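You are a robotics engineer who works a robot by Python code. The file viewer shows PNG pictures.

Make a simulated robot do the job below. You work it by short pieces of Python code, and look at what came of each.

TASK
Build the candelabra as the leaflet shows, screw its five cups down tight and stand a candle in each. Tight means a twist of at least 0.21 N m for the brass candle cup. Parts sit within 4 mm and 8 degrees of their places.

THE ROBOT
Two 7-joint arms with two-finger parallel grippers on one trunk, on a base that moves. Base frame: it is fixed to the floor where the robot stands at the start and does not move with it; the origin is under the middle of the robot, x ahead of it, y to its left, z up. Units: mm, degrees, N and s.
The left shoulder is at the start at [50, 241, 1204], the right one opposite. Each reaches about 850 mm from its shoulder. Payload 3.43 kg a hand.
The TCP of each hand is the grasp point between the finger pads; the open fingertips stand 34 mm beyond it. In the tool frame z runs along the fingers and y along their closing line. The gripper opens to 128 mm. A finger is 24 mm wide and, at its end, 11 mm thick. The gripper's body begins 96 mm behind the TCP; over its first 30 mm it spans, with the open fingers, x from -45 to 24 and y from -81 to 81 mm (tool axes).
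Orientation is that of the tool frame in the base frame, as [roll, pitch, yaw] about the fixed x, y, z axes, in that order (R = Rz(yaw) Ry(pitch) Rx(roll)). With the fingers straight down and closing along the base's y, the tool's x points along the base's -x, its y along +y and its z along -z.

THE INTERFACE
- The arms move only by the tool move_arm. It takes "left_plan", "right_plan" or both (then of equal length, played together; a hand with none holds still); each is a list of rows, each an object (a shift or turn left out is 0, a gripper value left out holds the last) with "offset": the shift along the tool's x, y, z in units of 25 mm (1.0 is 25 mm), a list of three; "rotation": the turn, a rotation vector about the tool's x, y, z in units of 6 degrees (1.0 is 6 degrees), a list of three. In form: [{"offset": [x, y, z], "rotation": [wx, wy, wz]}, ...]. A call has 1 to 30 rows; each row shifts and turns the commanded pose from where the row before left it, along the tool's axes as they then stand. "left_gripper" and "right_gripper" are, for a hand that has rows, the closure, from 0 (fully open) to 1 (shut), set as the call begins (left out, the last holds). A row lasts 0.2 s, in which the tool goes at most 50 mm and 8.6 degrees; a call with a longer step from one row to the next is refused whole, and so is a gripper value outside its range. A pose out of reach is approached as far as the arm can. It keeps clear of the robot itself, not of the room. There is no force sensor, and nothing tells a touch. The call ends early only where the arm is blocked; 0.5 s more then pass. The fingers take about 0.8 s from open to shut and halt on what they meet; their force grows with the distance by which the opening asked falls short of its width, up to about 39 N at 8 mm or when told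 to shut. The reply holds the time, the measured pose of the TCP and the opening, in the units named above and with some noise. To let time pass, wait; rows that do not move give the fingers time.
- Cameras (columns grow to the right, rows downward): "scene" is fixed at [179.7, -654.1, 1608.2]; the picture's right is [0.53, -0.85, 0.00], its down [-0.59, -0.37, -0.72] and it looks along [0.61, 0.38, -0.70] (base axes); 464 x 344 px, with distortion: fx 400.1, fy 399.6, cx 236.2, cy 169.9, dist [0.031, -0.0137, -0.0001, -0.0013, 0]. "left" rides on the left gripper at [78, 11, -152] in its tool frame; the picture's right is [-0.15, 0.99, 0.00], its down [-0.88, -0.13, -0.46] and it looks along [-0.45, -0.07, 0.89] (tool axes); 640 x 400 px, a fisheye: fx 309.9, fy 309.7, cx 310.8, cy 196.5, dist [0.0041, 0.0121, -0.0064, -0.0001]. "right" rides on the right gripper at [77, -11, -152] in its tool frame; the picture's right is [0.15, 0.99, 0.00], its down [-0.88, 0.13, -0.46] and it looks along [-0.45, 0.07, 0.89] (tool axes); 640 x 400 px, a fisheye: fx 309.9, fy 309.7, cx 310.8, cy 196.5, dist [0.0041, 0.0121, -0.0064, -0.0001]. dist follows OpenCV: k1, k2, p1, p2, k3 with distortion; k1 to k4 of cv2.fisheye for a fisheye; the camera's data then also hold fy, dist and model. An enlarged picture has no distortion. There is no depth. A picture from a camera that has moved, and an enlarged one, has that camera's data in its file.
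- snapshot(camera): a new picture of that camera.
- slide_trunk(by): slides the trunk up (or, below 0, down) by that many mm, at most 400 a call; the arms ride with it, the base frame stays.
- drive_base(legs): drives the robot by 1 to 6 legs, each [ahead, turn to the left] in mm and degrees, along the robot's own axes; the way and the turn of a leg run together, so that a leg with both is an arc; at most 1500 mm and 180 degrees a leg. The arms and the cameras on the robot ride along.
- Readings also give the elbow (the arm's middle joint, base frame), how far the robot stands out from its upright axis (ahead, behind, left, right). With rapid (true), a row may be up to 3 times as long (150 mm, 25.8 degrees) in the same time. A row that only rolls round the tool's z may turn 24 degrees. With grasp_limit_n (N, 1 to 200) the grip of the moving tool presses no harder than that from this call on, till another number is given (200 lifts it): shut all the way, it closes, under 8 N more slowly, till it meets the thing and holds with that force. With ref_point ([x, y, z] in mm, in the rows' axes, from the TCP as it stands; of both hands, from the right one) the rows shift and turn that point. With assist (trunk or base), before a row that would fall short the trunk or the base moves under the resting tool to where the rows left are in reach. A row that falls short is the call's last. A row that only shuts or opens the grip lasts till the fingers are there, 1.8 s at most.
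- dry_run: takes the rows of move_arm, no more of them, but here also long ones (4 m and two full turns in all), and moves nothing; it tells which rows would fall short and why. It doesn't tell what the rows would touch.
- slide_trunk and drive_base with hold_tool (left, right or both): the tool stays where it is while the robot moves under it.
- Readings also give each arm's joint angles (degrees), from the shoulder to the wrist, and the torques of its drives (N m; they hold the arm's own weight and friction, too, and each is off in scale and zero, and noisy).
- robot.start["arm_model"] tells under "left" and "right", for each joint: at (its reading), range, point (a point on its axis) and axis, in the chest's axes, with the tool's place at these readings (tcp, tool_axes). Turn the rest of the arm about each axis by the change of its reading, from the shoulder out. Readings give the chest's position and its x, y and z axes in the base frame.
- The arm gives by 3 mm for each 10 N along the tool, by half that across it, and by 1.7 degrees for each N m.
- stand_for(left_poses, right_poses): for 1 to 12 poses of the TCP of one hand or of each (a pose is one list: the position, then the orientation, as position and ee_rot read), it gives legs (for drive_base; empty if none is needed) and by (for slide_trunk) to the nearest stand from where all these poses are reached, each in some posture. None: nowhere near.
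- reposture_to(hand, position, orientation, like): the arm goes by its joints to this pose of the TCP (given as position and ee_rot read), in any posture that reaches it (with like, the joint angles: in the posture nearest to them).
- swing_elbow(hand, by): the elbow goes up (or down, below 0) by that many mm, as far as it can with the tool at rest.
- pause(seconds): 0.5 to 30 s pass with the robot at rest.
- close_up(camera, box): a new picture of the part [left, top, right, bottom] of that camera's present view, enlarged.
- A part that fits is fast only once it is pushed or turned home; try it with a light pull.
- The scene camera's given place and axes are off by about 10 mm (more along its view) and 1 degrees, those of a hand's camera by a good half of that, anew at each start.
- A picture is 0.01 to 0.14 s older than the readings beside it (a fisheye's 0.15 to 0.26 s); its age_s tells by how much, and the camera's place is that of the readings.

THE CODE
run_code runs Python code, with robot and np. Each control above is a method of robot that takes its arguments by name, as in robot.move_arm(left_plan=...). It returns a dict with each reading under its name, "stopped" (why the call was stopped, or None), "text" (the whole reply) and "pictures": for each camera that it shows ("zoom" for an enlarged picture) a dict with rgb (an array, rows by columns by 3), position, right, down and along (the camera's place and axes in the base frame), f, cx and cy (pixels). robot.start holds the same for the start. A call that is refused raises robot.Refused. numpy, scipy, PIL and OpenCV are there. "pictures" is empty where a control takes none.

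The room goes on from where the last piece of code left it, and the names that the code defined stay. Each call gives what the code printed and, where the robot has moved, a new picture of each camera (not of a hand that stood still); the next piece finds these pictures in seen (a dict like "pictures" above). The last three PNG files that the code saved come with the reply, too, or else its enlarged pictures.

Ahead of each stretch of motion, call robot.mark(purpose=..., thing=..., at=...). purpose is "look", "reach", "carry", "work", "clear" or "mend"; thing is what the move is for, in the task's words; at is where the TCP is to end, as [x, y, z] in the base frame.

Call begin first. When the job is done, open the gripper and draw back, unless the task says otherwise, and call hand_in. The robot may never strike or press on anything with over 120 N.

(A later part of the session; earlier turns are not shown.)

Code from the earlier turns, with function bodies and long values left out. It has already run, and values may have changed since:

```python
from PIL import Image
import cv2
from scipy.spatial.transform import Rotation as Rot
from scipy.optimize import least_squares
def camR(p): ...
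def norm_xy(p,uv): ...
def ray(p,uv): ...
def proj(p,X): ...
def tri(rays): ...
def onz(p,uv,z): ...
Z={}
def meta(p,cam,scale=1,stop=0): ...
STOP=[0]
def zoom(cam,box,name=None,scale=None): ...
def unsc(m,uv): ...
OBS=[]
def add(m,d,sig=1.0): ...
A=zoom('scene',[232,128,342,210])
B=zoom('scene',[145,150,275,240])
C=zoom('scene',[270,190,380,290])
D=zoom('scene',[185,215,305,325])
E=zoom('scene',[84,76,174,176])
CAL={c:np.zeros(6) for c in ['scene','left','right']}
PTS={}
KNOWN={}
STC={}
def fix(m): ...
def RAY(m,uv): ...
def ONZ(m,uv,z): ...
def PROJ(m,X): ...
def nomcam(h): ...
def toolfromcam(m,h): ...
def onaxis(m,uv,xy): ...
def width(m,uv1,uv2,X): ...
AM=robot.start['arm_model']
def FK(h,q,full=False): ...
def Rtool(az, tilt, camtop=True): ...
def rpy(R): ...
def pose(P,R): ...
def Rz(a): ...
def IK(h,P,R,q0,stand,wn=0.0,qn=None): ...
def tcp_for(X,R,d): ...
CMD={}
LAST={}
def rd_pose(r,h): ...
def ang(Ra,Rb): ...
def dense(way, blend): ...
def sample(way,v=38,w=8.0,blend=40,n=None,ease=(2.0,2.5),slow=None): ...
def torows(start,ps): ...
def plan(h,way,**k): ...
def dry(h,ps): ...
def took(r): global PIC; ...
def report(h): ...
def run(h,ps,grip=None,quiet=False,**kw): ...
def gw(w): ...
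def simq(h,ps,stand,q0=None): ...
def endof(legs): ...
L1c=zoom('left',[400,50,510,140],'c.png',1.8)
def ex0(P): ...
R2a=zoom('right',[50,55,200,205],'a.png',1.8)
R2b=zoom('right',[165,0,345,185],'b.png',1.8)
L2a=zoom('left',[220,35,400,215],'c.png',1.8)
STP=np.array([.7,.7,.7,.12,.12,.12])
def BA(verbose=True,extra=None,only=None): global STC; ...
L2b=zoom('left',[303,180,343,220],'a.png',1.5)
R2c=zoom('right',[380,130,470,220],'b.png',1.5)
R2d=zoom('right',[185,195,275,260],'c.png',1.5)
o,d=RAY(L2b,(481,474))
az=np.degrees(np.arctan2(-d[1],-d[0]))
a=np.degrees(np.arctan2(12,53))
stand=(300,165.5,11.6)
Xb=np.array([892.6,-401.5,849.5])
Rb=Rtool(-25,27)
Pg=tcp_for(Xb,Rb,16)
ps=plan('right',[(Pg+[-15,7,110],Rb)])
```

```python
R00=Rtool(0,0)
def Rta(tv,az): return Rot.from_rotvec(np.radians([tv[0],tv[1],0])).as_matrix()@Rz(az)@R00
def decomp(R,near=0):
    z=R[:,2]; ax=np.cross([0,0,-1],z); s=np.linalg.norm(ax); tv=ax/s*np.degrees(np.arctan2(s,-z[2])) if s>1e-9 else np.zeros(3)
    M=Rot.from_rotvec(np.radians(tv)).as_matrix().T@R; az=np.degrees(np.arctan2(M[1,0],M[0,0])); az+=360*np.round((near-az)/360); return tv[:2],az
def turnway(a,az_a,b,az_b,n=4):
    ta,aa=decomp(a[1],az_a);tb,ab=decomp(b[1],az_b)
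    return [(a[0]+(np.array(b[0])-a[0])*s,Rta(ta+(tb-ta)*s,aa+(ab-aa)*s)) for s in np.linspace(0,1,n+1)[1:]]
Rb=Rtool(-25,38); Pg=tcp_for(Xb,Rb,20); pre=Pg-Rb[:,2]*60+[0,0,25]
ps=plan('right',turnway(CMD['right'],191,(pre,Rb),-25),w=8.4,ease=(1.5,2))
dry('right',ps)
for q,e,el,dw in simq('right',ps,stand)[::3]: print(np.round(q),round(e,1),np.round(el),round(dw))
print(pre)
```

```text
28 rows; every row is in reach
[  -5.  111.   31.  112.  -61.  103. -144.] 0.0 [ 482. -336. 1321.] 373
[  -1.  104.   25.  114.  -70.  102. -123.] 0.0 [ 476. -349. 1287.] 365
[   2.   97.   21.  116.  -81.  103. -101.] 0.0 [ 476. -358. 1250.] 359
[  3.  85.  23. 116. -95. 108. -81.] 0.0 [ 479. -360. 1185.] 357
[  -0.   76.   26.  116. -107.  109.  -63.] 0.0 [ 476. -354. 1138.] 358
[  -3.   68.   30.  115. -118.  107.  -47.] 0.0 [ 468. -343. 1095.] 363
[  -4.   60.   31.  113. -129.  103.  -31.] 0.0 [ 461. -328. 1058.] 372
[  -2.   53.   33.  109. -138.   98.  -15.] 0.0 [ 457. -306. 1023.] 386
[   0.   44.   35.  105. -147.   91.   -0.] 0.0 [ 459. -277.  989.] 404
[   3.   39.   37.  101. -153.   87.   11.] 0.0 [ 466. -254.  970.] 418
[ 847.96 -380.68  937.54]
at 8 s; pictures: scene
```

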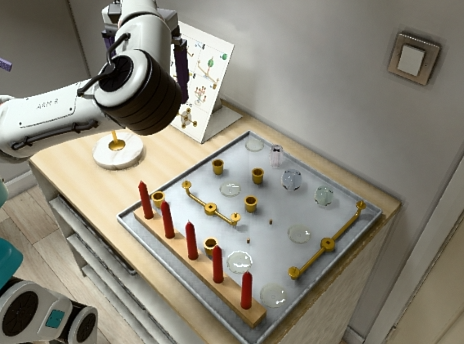

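```python
def IKe(h,P,R,q0,ez,stand):
    C=np.array([stand[0],stand[1],1204]);Rc=Rz(stand[2]); p=Rc.T@(np.array(P)-C);Rr=Rc.T@R
    lo,hi=np.array(AM[h]['range']).T
    def f(q):
        a,b,pts,ax=FK(h,q,True); return np.r_[a-p,Rot.from_matrix(b@Rr.T).as_rotvec()*300,(pts[3][2]+1204-ez)*0.05,(q-q0)*0.0005]
    s=least_squares(f,np.clip(q0,lo+1,hi-1),bounds=(lo,hi)); return s.x,float(np.linalg.norm(s.fun[:6])),Rc@FK(h,s.x,True)[2][3]+C
def candle_clear(q,h='right'):
    P,R,pts,ax=FK(h,q,True); pts=pts@Rz(stand[2]).T+[stand[0],stand[1],1204]
    seg=np.vstack([np.linspace(pts[1],pts[3],10),np.linspace(pts[3],pts[5],14)])
    return min(np.min(np.linalg.norm(seg-(PTS['c%d'%i]+[0,0,dz]),axis=1)) for i in range(1,6) for dz in (10,-30))
def show(h,ps,q0=None,step=3):
    o=simq(h,ps,stand,q0)
    for i in list(range(0,len(o)-1,step))+[len(o)-1]:
        q,e,el,dw=o[i]; print(' ',np.round(q),round(e,1),np.round(el),round(dw),'cand',round(candle_clear(q,h)))
    return o[-1][0]
XS=np.array([759,85.8])
for ez in (1150,1230,1300):
    q,e,el=IKe('right',pre,Rb,np.array([10,90,10,100,-110,60,20.]),ez,stand); print(ez,np.round(q),e,el)
    R2=Rtool(50,38)
    top=tcp_for([*XS,1110],R2,20);bot=tcp_for([*XS,883],R2,20)
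    w=[(pre,Rb),(Pg,Rb)]; q=show('right',sample(w),q,9)
    w=[(Pg,Rb),(Pg+[0,0,120],Rb),(top,R2)]; q=show('right',sample(w),q,9)
    q=show('right',sample([(top,R2),(bot,R2)]),q,9)
```

```text
1150 [ -48.   75.   43.  101. -127.   57.   47.] 1.4145093501293123e-05 [ 420.4  -365.75 1150.  ]
  [ -49.   77.   41.  100. -127.   55.   48.] 0.0 [ 425. -366. 1153.] 424 cand 159
  [ -57.   93.   27.   87. -125.   33.   63.] 0.0 [ 491. -357. 1202.] 472 cand 159
  [ -55.   91.   28.   88. -124.   36.   59.] 0.0 [ 482. -360. 1198.] 468 cand 162
  [ -43.   78.   55.  124. -109.   71.   29.] 0.0 [ 434. -366. 1160.] 321 cand 214
  [-42. 112.  62. 132. -82.  57.  27.] 0.0 [ 549. -315. 1297.] 283 cand 300
  [-43. 112.  61. 133. -85.  55.  28.] 0.0 [ 550. -316. 1293.] 279 cand 298
  [ -66.  123.   34.  132. -149.   30.   69.] 0.0 [ 615. -275. 1261.] 287 cand 167
1230 [ -66.   79.   56.  101. -125.   53.   51.] 0.07397826951380582 [ 424.45 -368.88 1175.79]
  [ -66.   80.   54.  100. -126.   51.   51.] 0.0 [ 429. -369. 1177.] 424 cand 170
  [ -66.   93.   36.   87. -126.   34.   62.] 0.0 [ 489. -358. 1199.] 472 cand 158
  [ -64.   91.   38.   88. -124.   36.   59.] 0.0 [ 481. -360. 1196.] 468 cand 162
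  [ -51.   79.   62.  124. -109.   69.   30.] 0.0 [ 433. -367. 1169.] 321 cand 220
  [-48. 111.  69. 132. -84.  59.  27.] 0.0 [ 554. -316. 1285.] 283 cand 293
  [-49. 111.  68. 133. -86.  58.  28.] 0.0 [ 555. -317. 1282.] 279 cand 291
  [ -66.  123.   34.  132. -149.   30.   69.] 0.0 [ 615. -275. 1261.] 287 cand 167
1300 [ -66.   79.   56.  101. -125.   53.   51.] 0.1694509479505065 [ 424.57 -368.87 1175.84]
  [ -66.   80.   54.  100. -126.   51.   51.] 0.0 [ 429. -369. 1177.] 424 cand 170
  [ -66.   93.   36.   87. -126.   34.   62.] 0.0 [ 489. -358. 1199.] 472 cand 158
  [ -64.   91.   38.   88. -124.   36.   59.] 0.0 [ 481. -360. 1196.] 468 cand 162
  [ -51.   79.   62.  124. -109.   69.   30.] 0.0 [ 433. -367. 1169.] 321 cand 220
  [-48. 111.  69. 132. -84.  59.  27.] 0.0 [ 554. -316. 1285.] 283 cand 293
  [-49. 111.  68. 133. -86.  58.  28.] 0.0 [ 555. -317. 1282.] 279 cand 291
  [ -66.  123.   34.  132. -149.   30.   69.] 0.0 [ 615. -275. 1261.] 287 cand 167
at 8 s; pictures: none, as the robot has not moved
```

```python
for ez,a1 in ((1080,-25),(1120,-25),(1100,-5)):
    Rb=Rtool(a1,38); Pg=tcp_for(Xb,Rb,20); pre=Pg-Rb[:,2]*60+[0,0,25]
    q,e,el=IKe('right',pre,Rb,np.array([10,70,10,100,-110,60,20.]),ez,stand); print(ez,np.round(q),e,el)
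    R2=Rtool(85,38)
    top=tcp_for([*XS,1110],R2,20);bot=tcp_for([*XS,883],R2,20)
    w=[(pre,Rb),(Pg,Rb)]; q=show('right',sample(w),q,19)
    w=[(Pg,Rb),(Pg+[0,0,120],Rb),(top,R2)]; q=show('right',sample(w),q,9)
    q=show('right',sample([(top,R2),(bot,R2)]),q,19)
    R3=Rtool(-14,25);h=tcp_for([761,-557,900],R3,26)
    print('  back');q=show('right',sample([(bot,R2),(bot+[0,-100,150],R2),(h,R3)]),q,9)
```

```text
1080 [ -23.   64.   32.  101. -134.   68.   36.] 6.43138709835812e-06 [ 419.85 -344.64 1080.  ]
  [ -23.   64.   30.  100. -134.   67.   36.] 0.0 [ 422. -344. 1079.] 424 cand 121
  [ -10.   62.   12.   87. -137.   57.   34.] 0.0 [ 449. -333. 1062.] 472 cand 84
  [ -10.   63.   14.   88. -136.   58.   34.] 0.0 [ 449. -335. 1067.] 468 cand 91
  [ -14.   68.   37.  117. -103.   80.    3.] 0.0 [ 446. -349. 1097.] 351 cand 164
  [-34. 119.  43. 114. -42.  54. -41.] 0.0 [ 551. -300. 1330.] 364 cand 312
  [-35. 119.  42. 115. -43.  53. -41.] 0.0 [ 552. -300. 1327.] 361 cand 311
  [-66. 123.  36. 114. -53.  23. -54.] 0.0 [ 613. -277. 1260.] 368 cand 188
  back
  [-64. 121.  35. 114. -53.  25. -54.] 0.0 [ 605. -284. 1263.] 365 cand 192
  [-38.  69.  52. 112. -78.  81. -37.] 0.0 [ 409. -360. 1121.] 373 cand 186
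  [ -43.   64.   61.   78. -101.   76.  -22.] 0.0 [ 381. -356. 1107.] 499 cand 159
  [ -40.   69.   55.   64. -102.   70.  -18.] 0.0 [ 406. -361. 1123.] 539 cand 156
1120 [ -35.   71.   36.  101. -130.   62.   42.] 9.853389808683025e-06 [ 418.26 -359.05 1120.  ]
  [ -35.   72.   33.  100. -130.   60.   43.] 0.0 [ 422. -359. 1122.] 424 cand 145
  [ -14.   74.    3.   87. -131.   48.   45.] 0.0 [ 457. -353. 1116.] 472 cand 116
  [ -16.   75.    6.   88. -130.   49.   45.] 0.0 [ 456. -355. 1123.] 468 cand 125
  [ -22.   71.   41.  117. -100.   75.    4.] 0.0 [ 439. -356. 1118.] 351 cand 181
  [-37. 117.  47. 114. -45.  56. -39.] 0.0 [ 554. -303. 1319.] 364 cand 309
  [-38. 117.  47. 115. -46.  54. -39.] 0.0 [ 555. -304. 1316.] 361 cand 308
  [-66. 123.  36. 114. -53.  23. -54.] 0.0 [ 613. -277. 1260.] 368 cand 188
  back
  [-64. 121.  35. 114. -53.  25. -54.] 0.0 [ 605. -284. 1263.] 365 cand 192
  [-38.  69.  52. 112. -78.  81. -37.] 0.0 [ 409. -360. 1121.] 373 cand 186
  [ -43.   64.   61.   78. -101.   76.  -22.] 0.0 [ 381. -356. 1107.] 499 cand 159
  [ -40.   69.   55.   64. -102.   70.  -18.] 0.0 [ 406. -361. 1123.] 539 cand 156
1100 [ -35.   65.   43.   93. -112.   58.    3.] 7.78040661988433e-06 [ 400.68 -353.4  1100.  ]
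  [ -35.   66.   41.   92. -111.   56.    3.] 0.0 [ 404. -354. 1101.] 454 cand 134
  [ -19.   69.   15.   80. -110.   44.    2.] 0.0 [ 441. -349. 1097.] 494 cand 107
  [ -20.   70.   18.   81. -110.   46.    2.] 0.0 [ 440. -351. 1101.] 491 cand 114
  [-24.  72.  43. 111. -91.  75. -13.] 0.0 [ 439. -358. 1124.] 378 cand 184
  [-37. 117.  47. 114. -45.  56. -39.] 0.0 [ 554. -303. 1319.] 364 cand 309
  [-38. 117.  47. 115. -46.  54. -39.] 0.0 [ 555. -304. 1316.] 361 cand 308
  [-66. 123.  36. 114. -53.  23. -54.] 0.0 [ 613. -277. 1260.] 368 cand 188
  back
  [-64. 121.  35. 114. -53.  25. -54.] 0.0 [ 605. -284. 1263.] 365 cand 192
  [-38.  69.  52. 112. -78.  81. -37.] 0.0 [ 409. -360. 1121.] 373 cand 186
  [ -43.   64.   61.   78. -101.   76.  -22.] 0.0 [ 381. -356. 1107.] 499 cand 159
  [ -40.   69.   55.   64. -102.   70.  -18.] 0.0 [ 406. -361. 1123.] 539 cand 156
at 8 s; pictures: none, as the robot has not moved
```

```python
Rb=Rtool(-25,38); Pg=tcp_for(Xb,Rb,20); pre=Pg-Rb[:,2]*60+[0,0,25]
q1,e,el=IKe('right',pre,Rb,np.array([10,70,10,100,-110,60,20.]),1125,stand)
q0=np.array(LAST['right_joint angles'])
ok=True
for s in np.linspace(0,1,9):
    P,R=FK('right',q0+(q1-q0)*s); W=Rz(stand[2])@(P+R[:,2]*34)+[stand[0],stand[1],1204]; print(np.round(W),round(candle_clear(q0+(q1-q0)*s)))
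    if W[2]<900 or (W[0]<700 and W[2]<1050): ok=False
if ok:
    robot.mark(purpose='reach',thing='blue bead',at=pre.tolist())
    r=robot.reposture_to(hand='right',position=pre.tolist(),orientation=rpy(Rb),like=q1.tolist()); CMD['right']=(pre,Rb); took(r); report('right'); print(r['stopped'])
```

```text
[ 703. -144. 1134.] 319
[ 746. -156. 1108.] 312
[ 786. -174. 1082.] 297
[ 820. -198. 1055.] 276
[ 847. -229. 1026.] 251
[ 866. -264.  997.] 228
[ 876. -304.  968.] 202
[ 876. -346.  939.] 176
[ 867. -390.  911.] 149
right t=12.3 cmd [ 847.96 -380.68  937.54] read-cmd [-0.96  0.48  0.26] rot [0.16 0.15 0.06] w 128.0 
   q [-33.9, 69.5, 35.5, 101.4, -130.3, 63.0, 40.9] tq [3.29, 11.26, 8.55, 2.06, -0.39, -0.46, -0.11] elbow [418.4, -357.3, 1110.5] chest [301.5, 165.1, 1203.9]
None
at 12 s; pictures: scene, right
```

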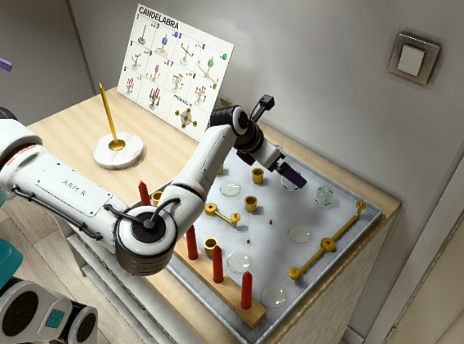

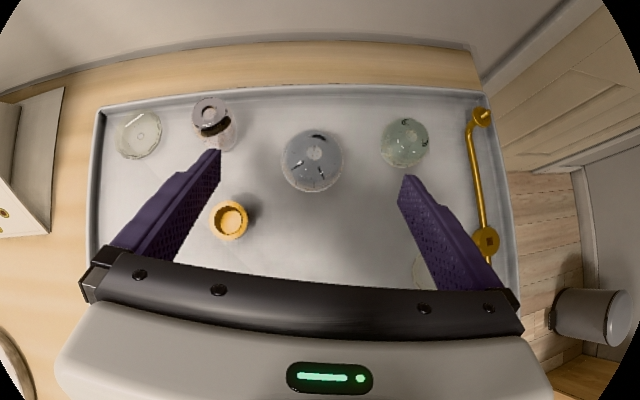

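```python
def full(cam):
    p=robot.snapshot(camera=cam)['pictures'][cam]; return dict(meta(p,cam,1,STOP[0]),rgb=p['rgb'])
def zoomat(cam,X,half,name=None,scale=None,F=None):
    F=F or full(cam); uv=PROJ(F,X)[0]; d=np.linalg.norm(np.array(X)-F['position']); hp=max(half/d*F['f'],8)
    H,W=F['rgb'].shape[:2]
    box=[max(0,uv[0]-hp),max(0,uv[1]-hp),min(W,uv[0]+hp),min(H,uv[1]+hp)]
    return zoom(cam,box,name,scale)
def mark_img(m,pts=(),circles=(),lines=(),scale=None):
    s=scale or m['scale']; im=cv2.resize(m['rgb'],None,fx=s,fy=s,interpolation=cv2.INTER_LANCZOS4); mm=dict(m,scale=s)
    for X in pts:
        u=PROJ(mm,X)[0]; cv2.drawMarker(im,(int(round(u[0])),int(round(u[1]))),(0,255,0),cv2.MARKER_CROSS,14,1)
    for X,r in circles:
        t=np.linspace(0,2*np.pi,48,endpoint=False); U=PROJ(mm,np.array(X)+r*np.c_[np.cos(t),np.sin(t),0*t])
        for u in U: cv2.circle(im,(int(round(u[0])),int(round(u[1]))),1,(0,255,0),-1)
    for a,b in lines:
        U=PROJ(mm,[a,b]); cv2.line(im,tuple(np.round(U[0]).astype(int).tolist()),tuple(np.round(U[1]).astype(int).tolist()),(0,255,255),1)
    return im
def save(name,*ims):
    H=max(i.shape[0] for i in ims); Image.fromarray(np.hstack([np.pad(i,((0,H-i.shape[0]),(0,0),(0,0))) for i in ims])).save(name)
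Fr=full('right')
b3=zoomat('right',PTS['blueT']-[0,0,15],42,scale=1,F=Fr);g3=zoomat('right',PTS['greenT']-[0,0,15],42,scale=1,F=Fr)
PTS['pinkT']=np.array([954.6,-325.7,887]);p3=zoomat('right',PTS['pinkT']-[0,0,15],42,scale=1,F=Fr);c3=zoomat('right',PTS['cupB'],30,scale=1,F=Fr)
save('a.png',mark_img(b3,[PTS['blueT']],[(Xb,28)]),mark_img(g3,[PTS['greenT']]))
save('b.png',mark_img(p3,[PTS['pinkT']]),mark_img(c3,[PTS['cupB']],[(PTS['cupB'],16.5)]))
S3=zoom('scene',[215,85,325,200],'c.png')
T=toolfromcam(b3,'right');print(T[0]-CMD['right'][0],np.degrees(Rot.from_matrix(T[1]@CMD['right'][1].T).as_rotvec()))
```

```text
[ 1.   -0.81 -0.26] [0.11 0.15 0.11]
at 12 s; pictures: a.png, b.png, c.png
```

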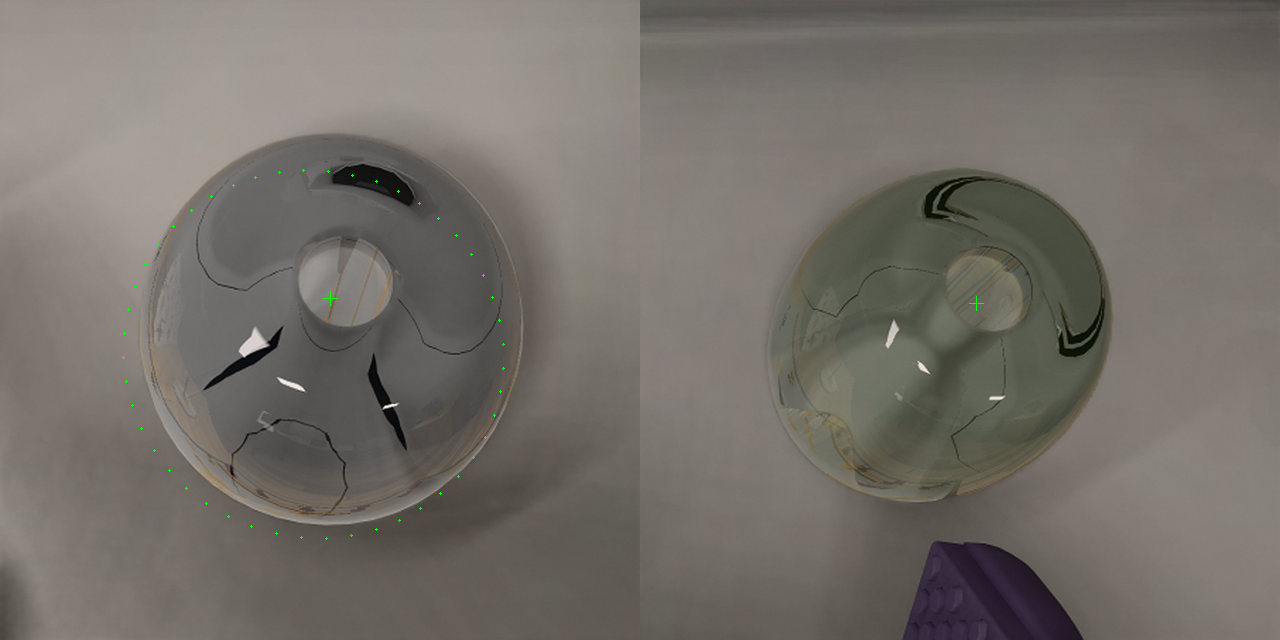

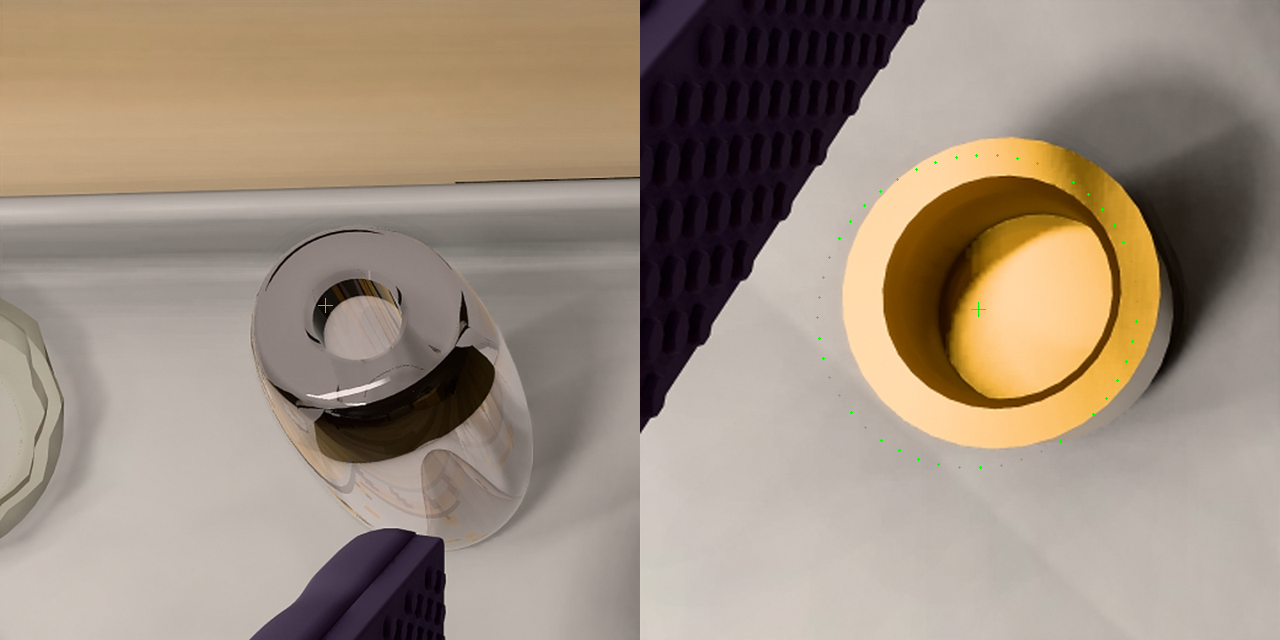

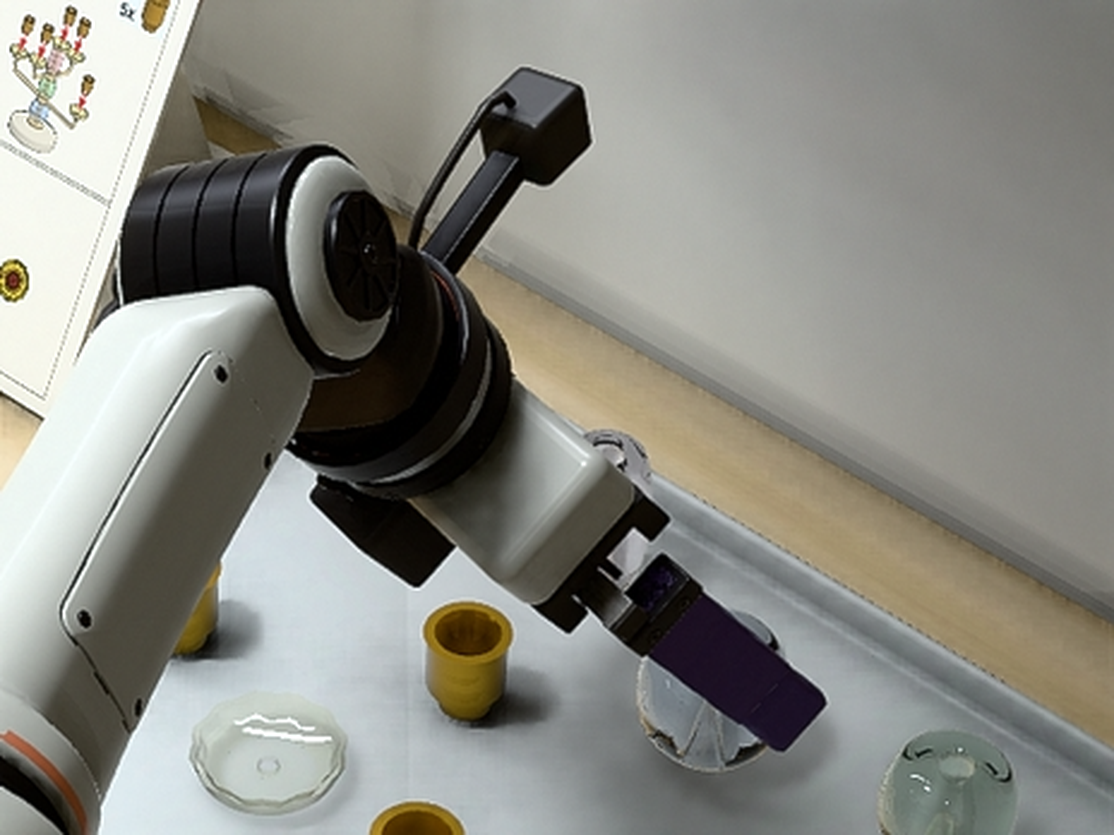

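```python
CMD['left']=(np.array([634.7,360.3,1060.]),Rz(11.7)@Rtool(-77,60,False))
def usecmd(m):
    h=m['cam']
    if h=='scene': return m
    p,Rn=nomcam(h); P,R=CMD[h]; m['given']=(m['position'],camR(m)); m['position']=P+R@p; M=R@Rn; m['right'],m['down'],m['along']=M[:,0],M[:,1],M[:,2]; m['tool']=CMD[h]; return m
_zoom,_full=zoom,full
def zoom(cam,box,name=None,scale=None): return usecmd(_zoom(cam,box,name,scale))
def full(cam): return usecmd(_full(cam))
for m in (b3,g3,p3,c3): usecmd(m)
add(b3,{'blueT':(346,282)},1.5);add(g3,{'greenT':(989-640,289)},1.5);add(p3,{'pinkT':(357,318)},1.5);add(c3,{'cupB':(1001-640,292)},1.5)
add(A,{'pinkT':(454,200),'dish1':(226,190)});add(R2d,{'dish1':(376,422)})
d3=zoomat('right',PTS['dish1'],40,scale=1);l3=zoomat('right',PTS['lhub'],40,scale=1)
save('a.png',d3['rgb'],l3['rgb'])
BA(extra=ex0,only=['blueT','greenT','pinkT','cupB','tip','dish1','lhub'])
```

```text
scene [2.33 1.6  1.57 0.11 0.71 0.56] sd [1.77 1.66 1.83 0.12 0.11 0.09]
left [-0.73 -6.26  3.74 -0.36  0.2   0.15] sd [0.66 0.58 0.78 0.14 0.15 0.12]
right [ -0.23  -2.22 -12.67  -0.16  -0.3    0.25] sd [0.72 0.74 0.78 0.17 0.15 0.11]
('left', 0) [-0.3   0.24 -0.06 -0.2  -0.11  0.13]
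('left', 1) [ 0.1   0.02 -0.04  0.22  0.48 -0.12]
('left', 2) [-0.4  -0.3  -0.06 -0.04 -0.22 -0.09]
('right', 0) [ 0.1  -0.34 -0.17  0.04  0.06 -0.02]
('right', 2) [-0.3   0.42  0.06 -0.06 -0.1   0.02]
('right', 3) [-0.33  0.11 -0.01 -0.01 -0.04 -0.  ]
blueT [ 893.18 -402.94  875.  ] sd [1.05 0.89 1.48] l1:0.5 s0:0.3 r2:0.7 r3:0.1
cupB [ 863.28 -317.4   861.14] sd [0.87 0.8  1.07] l1:0.2 s0:0.7 r2:0.4 r3:0.1
dish1 [ 984.49 -241.39  828.24] sd [1.81 0.98 2.23] s0:0.2 r2:0.1
greenT [ 886.24 -496.83  868.52] sd [1.11 1.09 1.45] l1:1.0 s0:0.4 r2:0.9 r3:0.0
lhub [ 761.41 -558.32  841.1 ] sd [1.21 1.22 1.25] s0:0.1 l0:2.7 r2:0.2
pinkT [ 950.13 -328.36  888.39] sd [2.14 1.04 2.83] r3:0.1 s0:0.1
tip [ 759.27   84.94 1061.66] sd [0.8  0.97 0.92] l1:1.9 s0:0.4 l2:0.4
at 12 s; pictures: a.png
```

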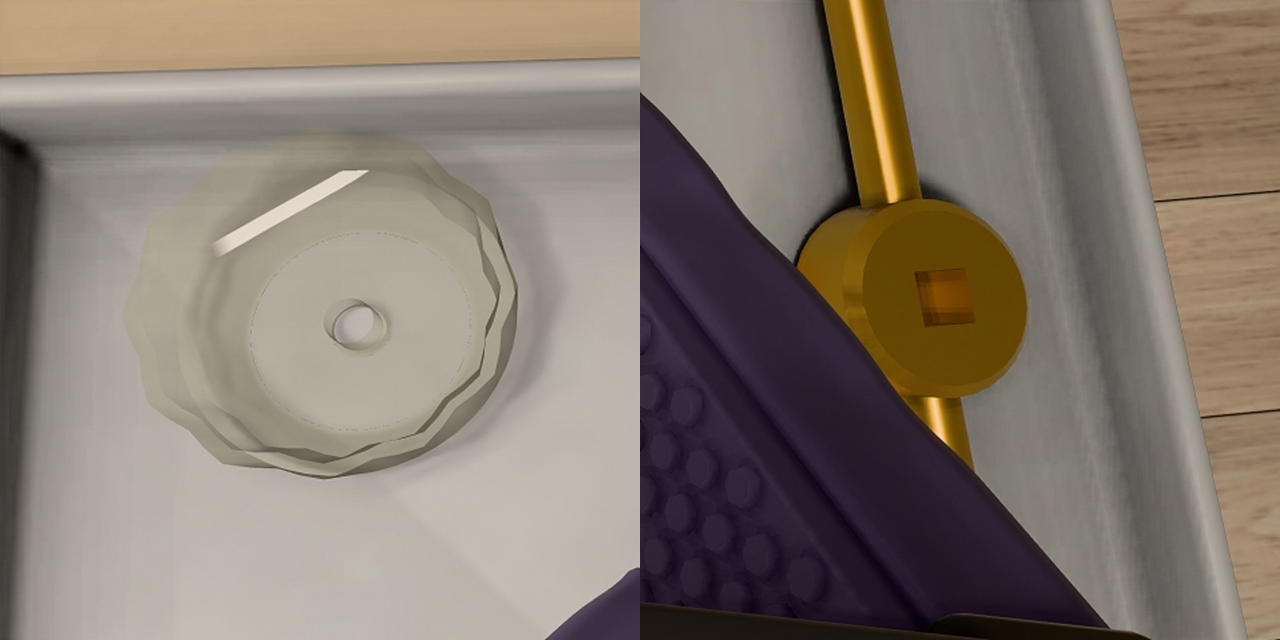

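```python
add(d3,{'dish1':(352,323)},1.5);add(l3,{'lhub':(945-640,297)},1.5)
Xb=np.array([893.2,-402.9,849.3]); Pg=tcp_for(Xb,Rb,20)
robot.mark(purpose='reach',thing='blue bead',at=Pg.tolist())
ps=plan('right',[(Pg-Rb[:,2]*30+[0,0,8],Rb),(Pg,Rb)],v=22)
r=run('right',ps,grip=gw(76))
b4=zoomat('right',PTS['blueT']-[0,0,15],52,scale=1); save('a.png',mark_img(b4,[PTS['blueT']],[(Xb,28)]))
```

```text
right t=13.9 cmd [ 882.04 -397.7   865.06] read-cmd [0.26 0.4  0.14] rot [0.2  0.24 0.06] w 76.2 
   q [-14.4, 77.5, 0.3, 86.4, -129.4, 45.7, 47.3] tq [4.77, 14.2, 8.4, 1.29, -0.4, -0.51, -0.06] elbow [462.4, -358.4, 1131.8] chest [302.1, 165.0, 1203.4]
at 14 s; pictures: scene, right, a.png
```

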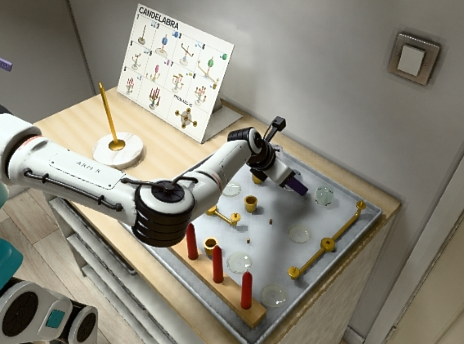

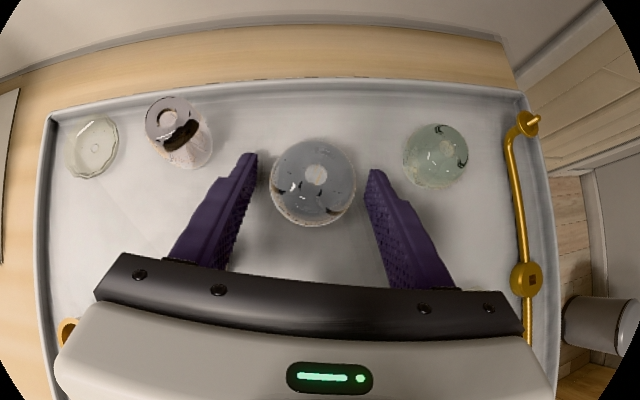

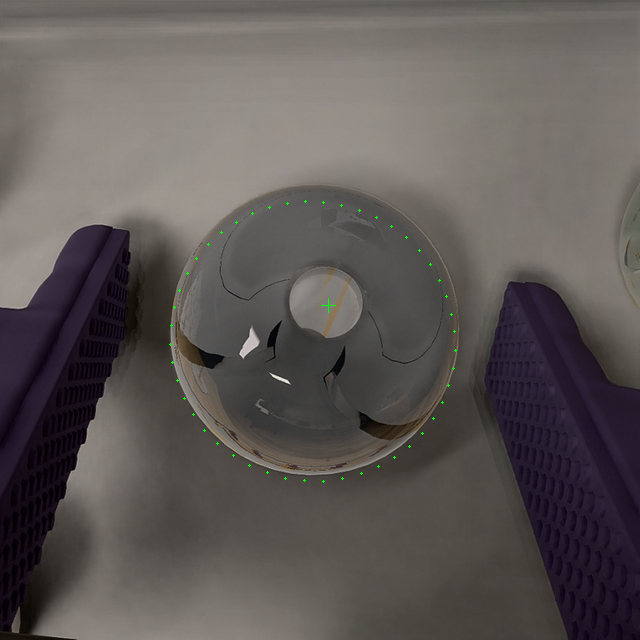

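```python
Fr=full('right')
g4=zoomat('right',PTS['greenT'],25,scale=1,F=Fr);p4=zoomat('right',PTS['pinkT'],25,scale=1,F=Fr);d4=zoomat('right',PTS['dish1'],38,scale=1,F=Fr);l4=zoomat('right',PTS['lhub'],38,scale=1,F=Fr)
save('b.png',mark_img(g4,[PTS['greenT']]),mark_img(p4,[PTS['pinkT']]));save('c.png',mark_img(d4,[PTS['dish1']]),mark_img(l4,[PTS['lhub']]))
add(b4,{'blueT':(325,302)},1.5)
r=run('right',[CMD['right']],grip=1,grasp_limit_n=25)
b5=zoomat('right',PTS['blueT']-[0,0,15],52,scale=1); save('a.png',mark_img(b5,[PTS['blueT']],[(Xb,28)]))
```

```text
right t=15.2 cmd [ 882.04 -397.7   865.06] read-cmd [-0.14  0.7  -0.16] rot [0.16 0.15 0.06] w 54.8 
   q [-14.5, 77.4, 0.4, 86.5, -129.5, 45.7, 47.4] tq [5.52, 13.38, 7.91, 0.87, -0.37, -0.55, -0.13] elbow [461.0, -356.1, 1133.5] chest [301.9, 165.0, 1203.4]
at 15 s; pictures: scene, right, b.png, c.png, a.png
```

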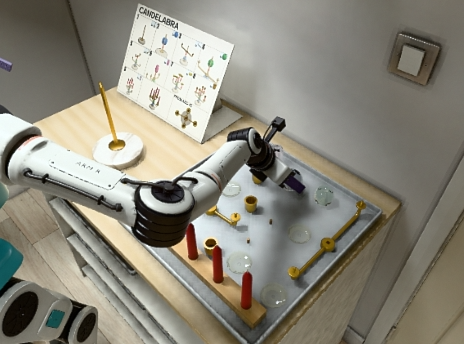

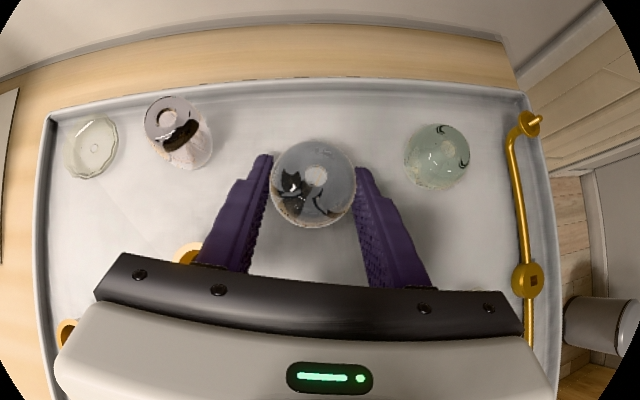

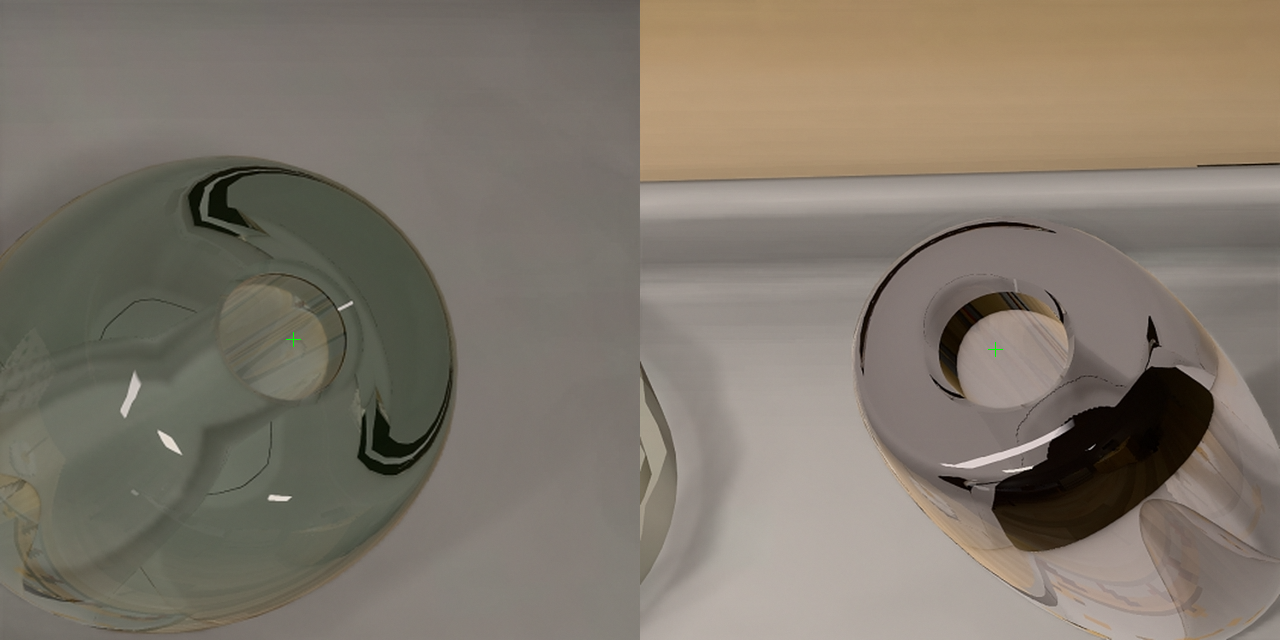

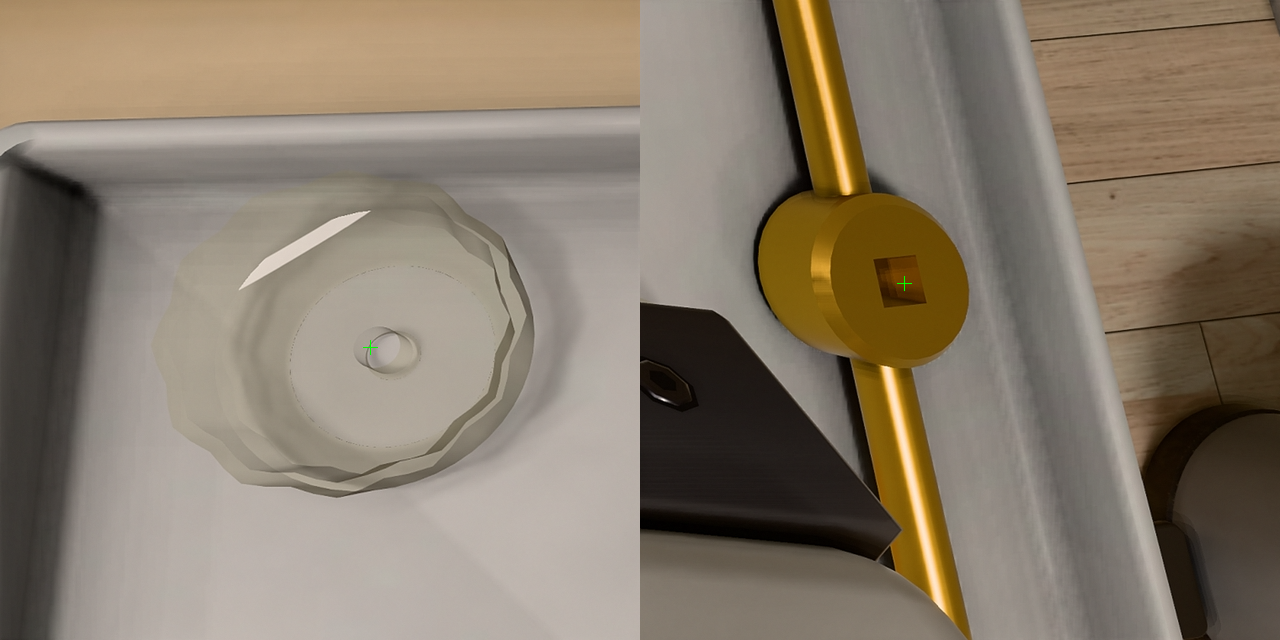

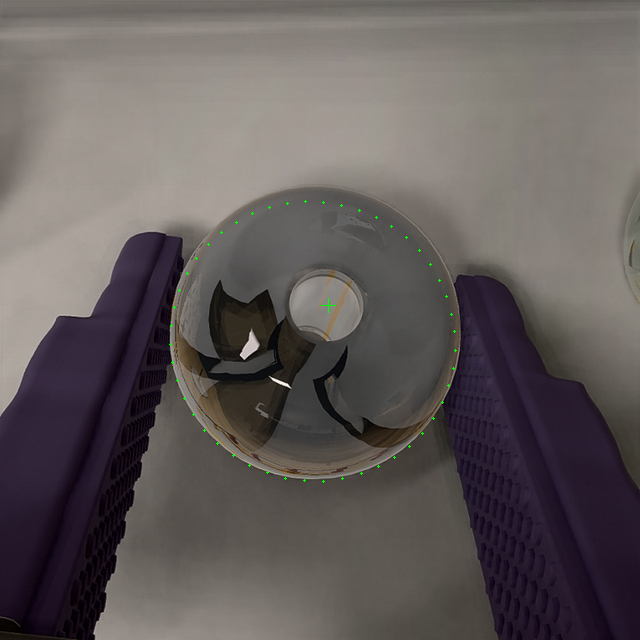

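```python
add(g4,{'greenT':(282,337)},2.5);add(p4,{'pinkT':(1000-640,341)},2.5);add(d4,{'dish1':(381,350)},1.5);add(l4,{'lhub':(900-640,281)},1.5)
BA(extra=ex0,only=['blueT','greenT','pinkT','cupB','tip','dish1','lhub'])
def held(X): P,R=CMD['right']; return R.T@(np.array(X)-P)
def tcp_at(X,R,loc): return np.array(X,float)-R@loc
locT=held(ONZ(b5,(325,306),875)); print(locT)
XS=PTS['tip'][:2].copy(); R2=Rtool(85,38)
top=tcp_at([*XS,1061.6+10+51.5],R2,locT)
robot.mark(purpose='carry',thing='blue bead',at=tcp_at([*XS,909],R2,locT).tolist())
ps=plan('right',[(Pg+[0,0,90],Rb),(top+[10,-90,22],Rtool(68,38)),(top,R2)],blend=[55,70])
rr=dry('right',ps); show('right',ps,step=6)
if 'every row' in rr['text']:
    r=run('right',ps)
    Lz=zoomat('left',[*XS,1085],50,scale=1);Rz_=zoomat('right',[*XS,1100],45,scale=1)
    save('a.png',mark_img(Lz,[PTS['tip']]),mark_img(Rz_,[PTS['tip'],[*XS,1123.1]]))
```

```text
scene [2.78 0.81 0.88 0.04 0.69 0.58] sd [1.7  1.48 1.63 0.1  0.1  0.09]
left [-0.81 -6.13  3.73 -0.32  0.22  0.14] sd [0.66 0.57 0.78 0.13 0.15 0.12]
right [ -0.05  -1.87 -12.74  -0.07  -0.34   0.25] sd [0.66 0.68 0.75 0.15 0.14 0.11]
('left', 0) [-0.3   0.23 -0.03 -0.19 -0.11  0.15]
('left', 1) [ 0.04 -0.   -0.05  0.22  0.47 -0.14]
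('left', 2) [-0.4  -0.34 -0.1  -0.04 -0.23 -0.09]
('right', 0) [ 0.09 -0.3  -0.21  0.03  0.06 -0.01]
('right', 2) [-0.33  0.52  0.3  -0.08 -0.07  0.01]
('right', 3) [-0.33 -0.01  0.17  0.01 -0.08  0.  ]
('right', 4) [ 0.12  0.1  -0.41 -0.    0.01 -0.  ]
blueT [ 893.73 -403.11  874.08] sd [0.82 0.71 1.34] l1:0.7 s0:0.4 r2:0.5 r3:0.1 r4:0.2
cupB [ 863.59 -317.38  860.53] sd [0.74 0.68 0.97] l1:0.2 s0:0.5 r2:0.6 r3:0.1
dish1 [ 984.86 -241.53  826.98] sd [1.22 0.82 1.72] s0:0.2 r2:0.2 r3:0.1 r4:0.6
greenT [ 886.74 -497.18  867.56] sd [0.85 0.88 1.27] l1:1.1 s0:0.4 r2:0.7 r3:0.1 r4:0.2
lhub [ 761.28 -558.84  840.63] sd [0.85 0.95 1.05] s0:0.1 l0:3.1 r2:0.4 r3:0.3 r4:0.3
pinkT [ 951.76 -328.13  886.37] sd [1.76 0.91 2.49] r3:0.1 s0:0.2 r4:0.4
tip [ 759.27   85.01 1061.39] sd [0.77 0.92 0.89] l1:1.9 s0:0.4 l2:0.4
[15.62 -0.34 -0.41]
19 rows; every row is in reach
  [ -17.   79.    3.   87. -128.   46.   47.] 0.0 [ 461. -358. 1140.] 469 cand 135
  [ -28.   69.   43.  111. -112.   71.   13.] 0.0 [ 422. -355. 1108.] 379 cand 171
  [-22.  84.  42. 120. -78.  73. -11.] 0.0 [ 466. -363. 1180.] 342 cand 222
  [-40. 116.  49. 115. -47.  55. -38.] 0.0 [ 557. -305. 1310.] 362 cand 306
right t=19.5 cmd [ 758.56   72.96 1113.16] read-cmd [-0.16  0.24 -1.06] rot [-0.09  0.09 -0.04] w 54.8 
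   q [-40.5, 116.0, 48.7, 115.5, -47.8, 54.4, -38.0] tq [8.99, 5.55, 8.32, -2.07, 0.48, -0.89, -0.03] elbow [559.7, -304.4, 1312.9] chest [301.9, 164.3, 1207.0]
at 19 s; pictures: scene, right, a.png
```

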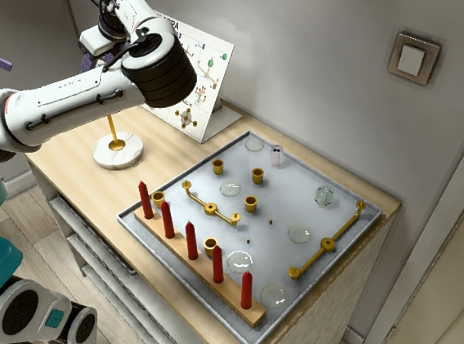

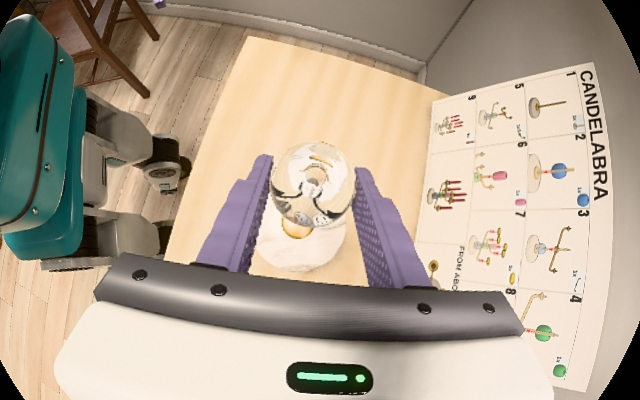

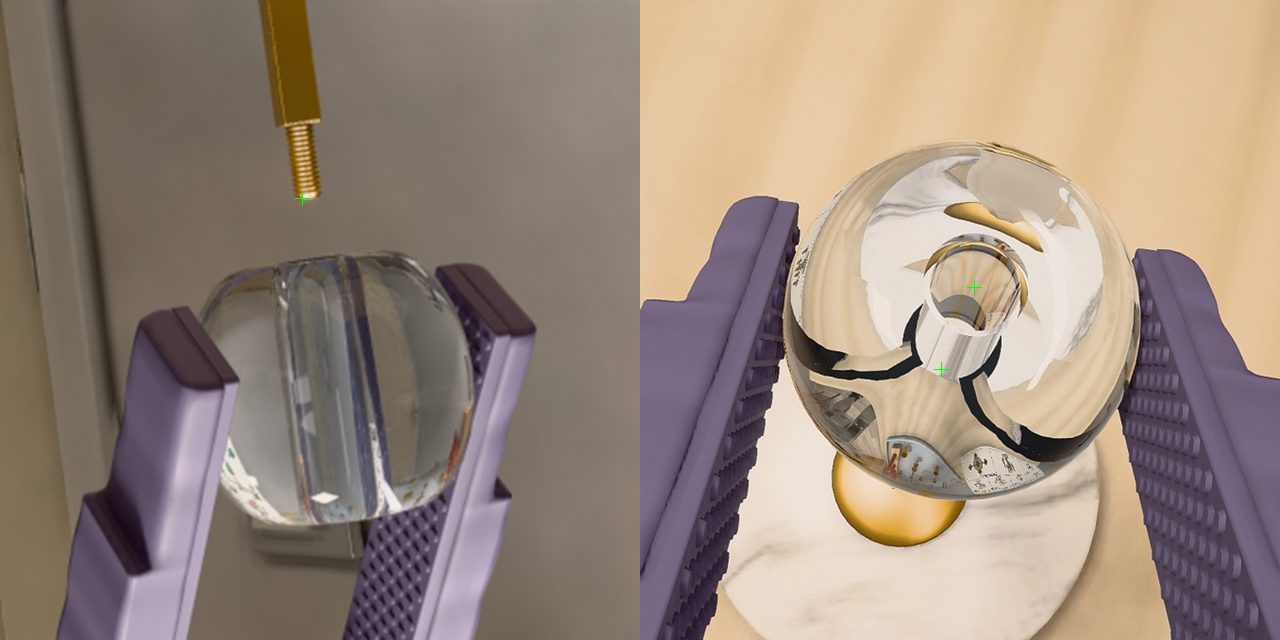

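```python
from scipy.ndimage import map_coordinates,gaussian_filter
def fitcircle(m,C,r,search=2.0,arc=(0,360),fixr=False,n=120,sm=1.0,sign=0,it=2,mask=None):
    mm=dict(m,scale=1); im=np.dstack([gaussian_filter(m['rgb'][...,k].astype(float),sm) for k in range(3)]); C=np.array(C,float); H,W=im.shape[:2]
    arcs=arc if isinstance(arc[0],(list,tuple)) else [arc]
    t=np.radians(np.concatenate([np.linspace(a,b,max(4,int(n*(b-a)/360)),endpoint=False) for a,b in arcs]))
    for k in range(it):
        s=np.linspace(-search,search,61); E=[]
        for a in t:
            u=np.array([np.cos(a),np.sin(a),0]); U=PROJ(mm,C+np.outer(r+s,u))
            if U.min()<1 or U[:,0].max()>W-2 or U[:,1].max()>H-2: continue
            pr=np.array([map_coordinates(im[...,c],[U[:,1],U[:,0]],order=1) for c in range(3)]).T
            if mask is not None and mask(pr).any(): continue
            g=np.gradient(pr,axis=0); g=np.linalg.norm(g,axis=1) if sign==0 else sign*g.sum(1)
            j=int(np.argmax(g[2:-2]))+2; dd=g[j-1]-2*g[j]+g[j+1]; o=np.clip(0.5*(g[j-1]-g[j+1])/dd,-1,1) if dd<0 else 0
            E.append(C+(r+s[j]+o*(s[1]-s[0]))*u)
        E=np.array(E)
        f=least_squares(lambda x:np.linalg.norm(E[:,:2]-x[:2],axis=1)-(r if fixr else x[2]),[C[0],C[1],r],loss='cauchy',f_scale=0.12)
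        C[:2]=f.x[:2]; r=r if fixr else f.x[2]; search=max(search*0.5,0.7)
    return C,float(r),round(float(np.median(np.abs(f.fun))),3),round(float(np.mean(np.abs(f.fun)<0.2)),2)
D5=zoomat('right',[*XS,853],85,scale=1.5)
c1=fitcircle(D5,[*XS,853],23.4,3,(170,350)); print('disc',c1)
c2=fitcircle(D5,[*XS,850],69.5,3,(200,370)); print('base',c2)
for m_,nm in ((Z['l_stem'],'l0'),(R2c,'r2'),(E,'s')):
    print(nm,[fitcircle(m_,[*XS,z],23.4,3,(0,360)) for z in (853,)])
c3_=fitcircle(Rz_,[*XS,1123.1],6.6,1.2); print('hole',c3_)
save('a.png',mark_img(D5,[c1[0]],[c1[:2],c2[:2]]))
print('bead lateral',onaxis(Lz,(316,262),XS),onaxis(Lz,(349,515),XS),onaxis(Lz,(307,198),XS))
```

```text
disc (array([760.86,  85.69, 853.  ]), 24.169058524507403, 0.035, 0.97)
base (array([760.65,  84.62, 850.  ]), 70.66147016196295, 0.066, 0.88)
l0 [(array([762.77,  85.57, 853.  ]), 24.876609207309933, 0.221, 0.47)]
r2 [(array([759.42,  84.8 , 853.  ]), 23.3580223184218, 0.684, 0.39)]
s [(array([761.23,  87.72, 853.  ]), 24.682329529693245, 0.334, 0.34)]
hole (array([ 759.34,   85.01, 1123.1 ]), 6.17156962935529, 0.225, 0.49)
bead lateral (array([ 760.18,   85.39, 1074.22]), np.float64(0.9848633503336934)) (array([ 760.12,   85.37, 1123.88]), np.float64(0.9199783183655195)) (array([ 760.08,   85.35, 1061.56]), np.float64(0.8744960603554933))
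at 19 s; pictures: a.png
```

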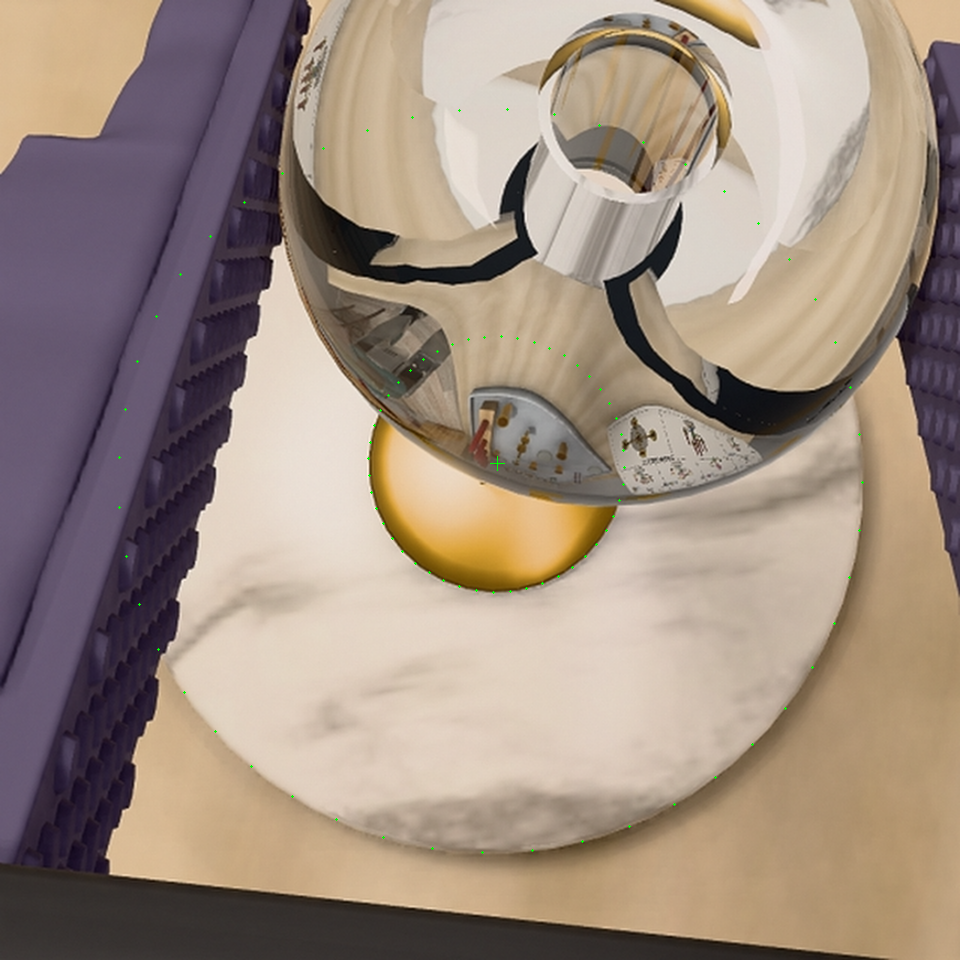

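```python
P,R=CMD['right']
ps=plan('right',[(P+[0.1,0.3,-8],R),(P+[0.1,0.3,-32],R)],v=9,blend=3)
r=run('right',ps)
Lz=zoomat('left',[*XS,1065],50,scale=1);Rz_=zoomat('right',[*XS,1085],45,scale=1)
save('a.png',mark_img(Lz,[PTS['tip']]),mark_img(Rz_,[PTS['tip'],[*XS,1091.1]]))
```

```text
right t=21.1 cmd [ 758.66   73.26 1081.16] read-cmd [ 0.94 -0.46 -0.76] rot [-0.28  0.18 -0.08] w 54.8 
   q [-43.3, 115.9, 46.3, 116.9, -50.3, 50.0, -39.1] tq [9.44, 5.79, 8.58, -1.99, 0.54, -0.9, -0.09] elbow [561.0, -308.1, 1304.9] chest [301.9, 164.3, 1207.0]
at 21 s; pictures: scene, right, a.png
```

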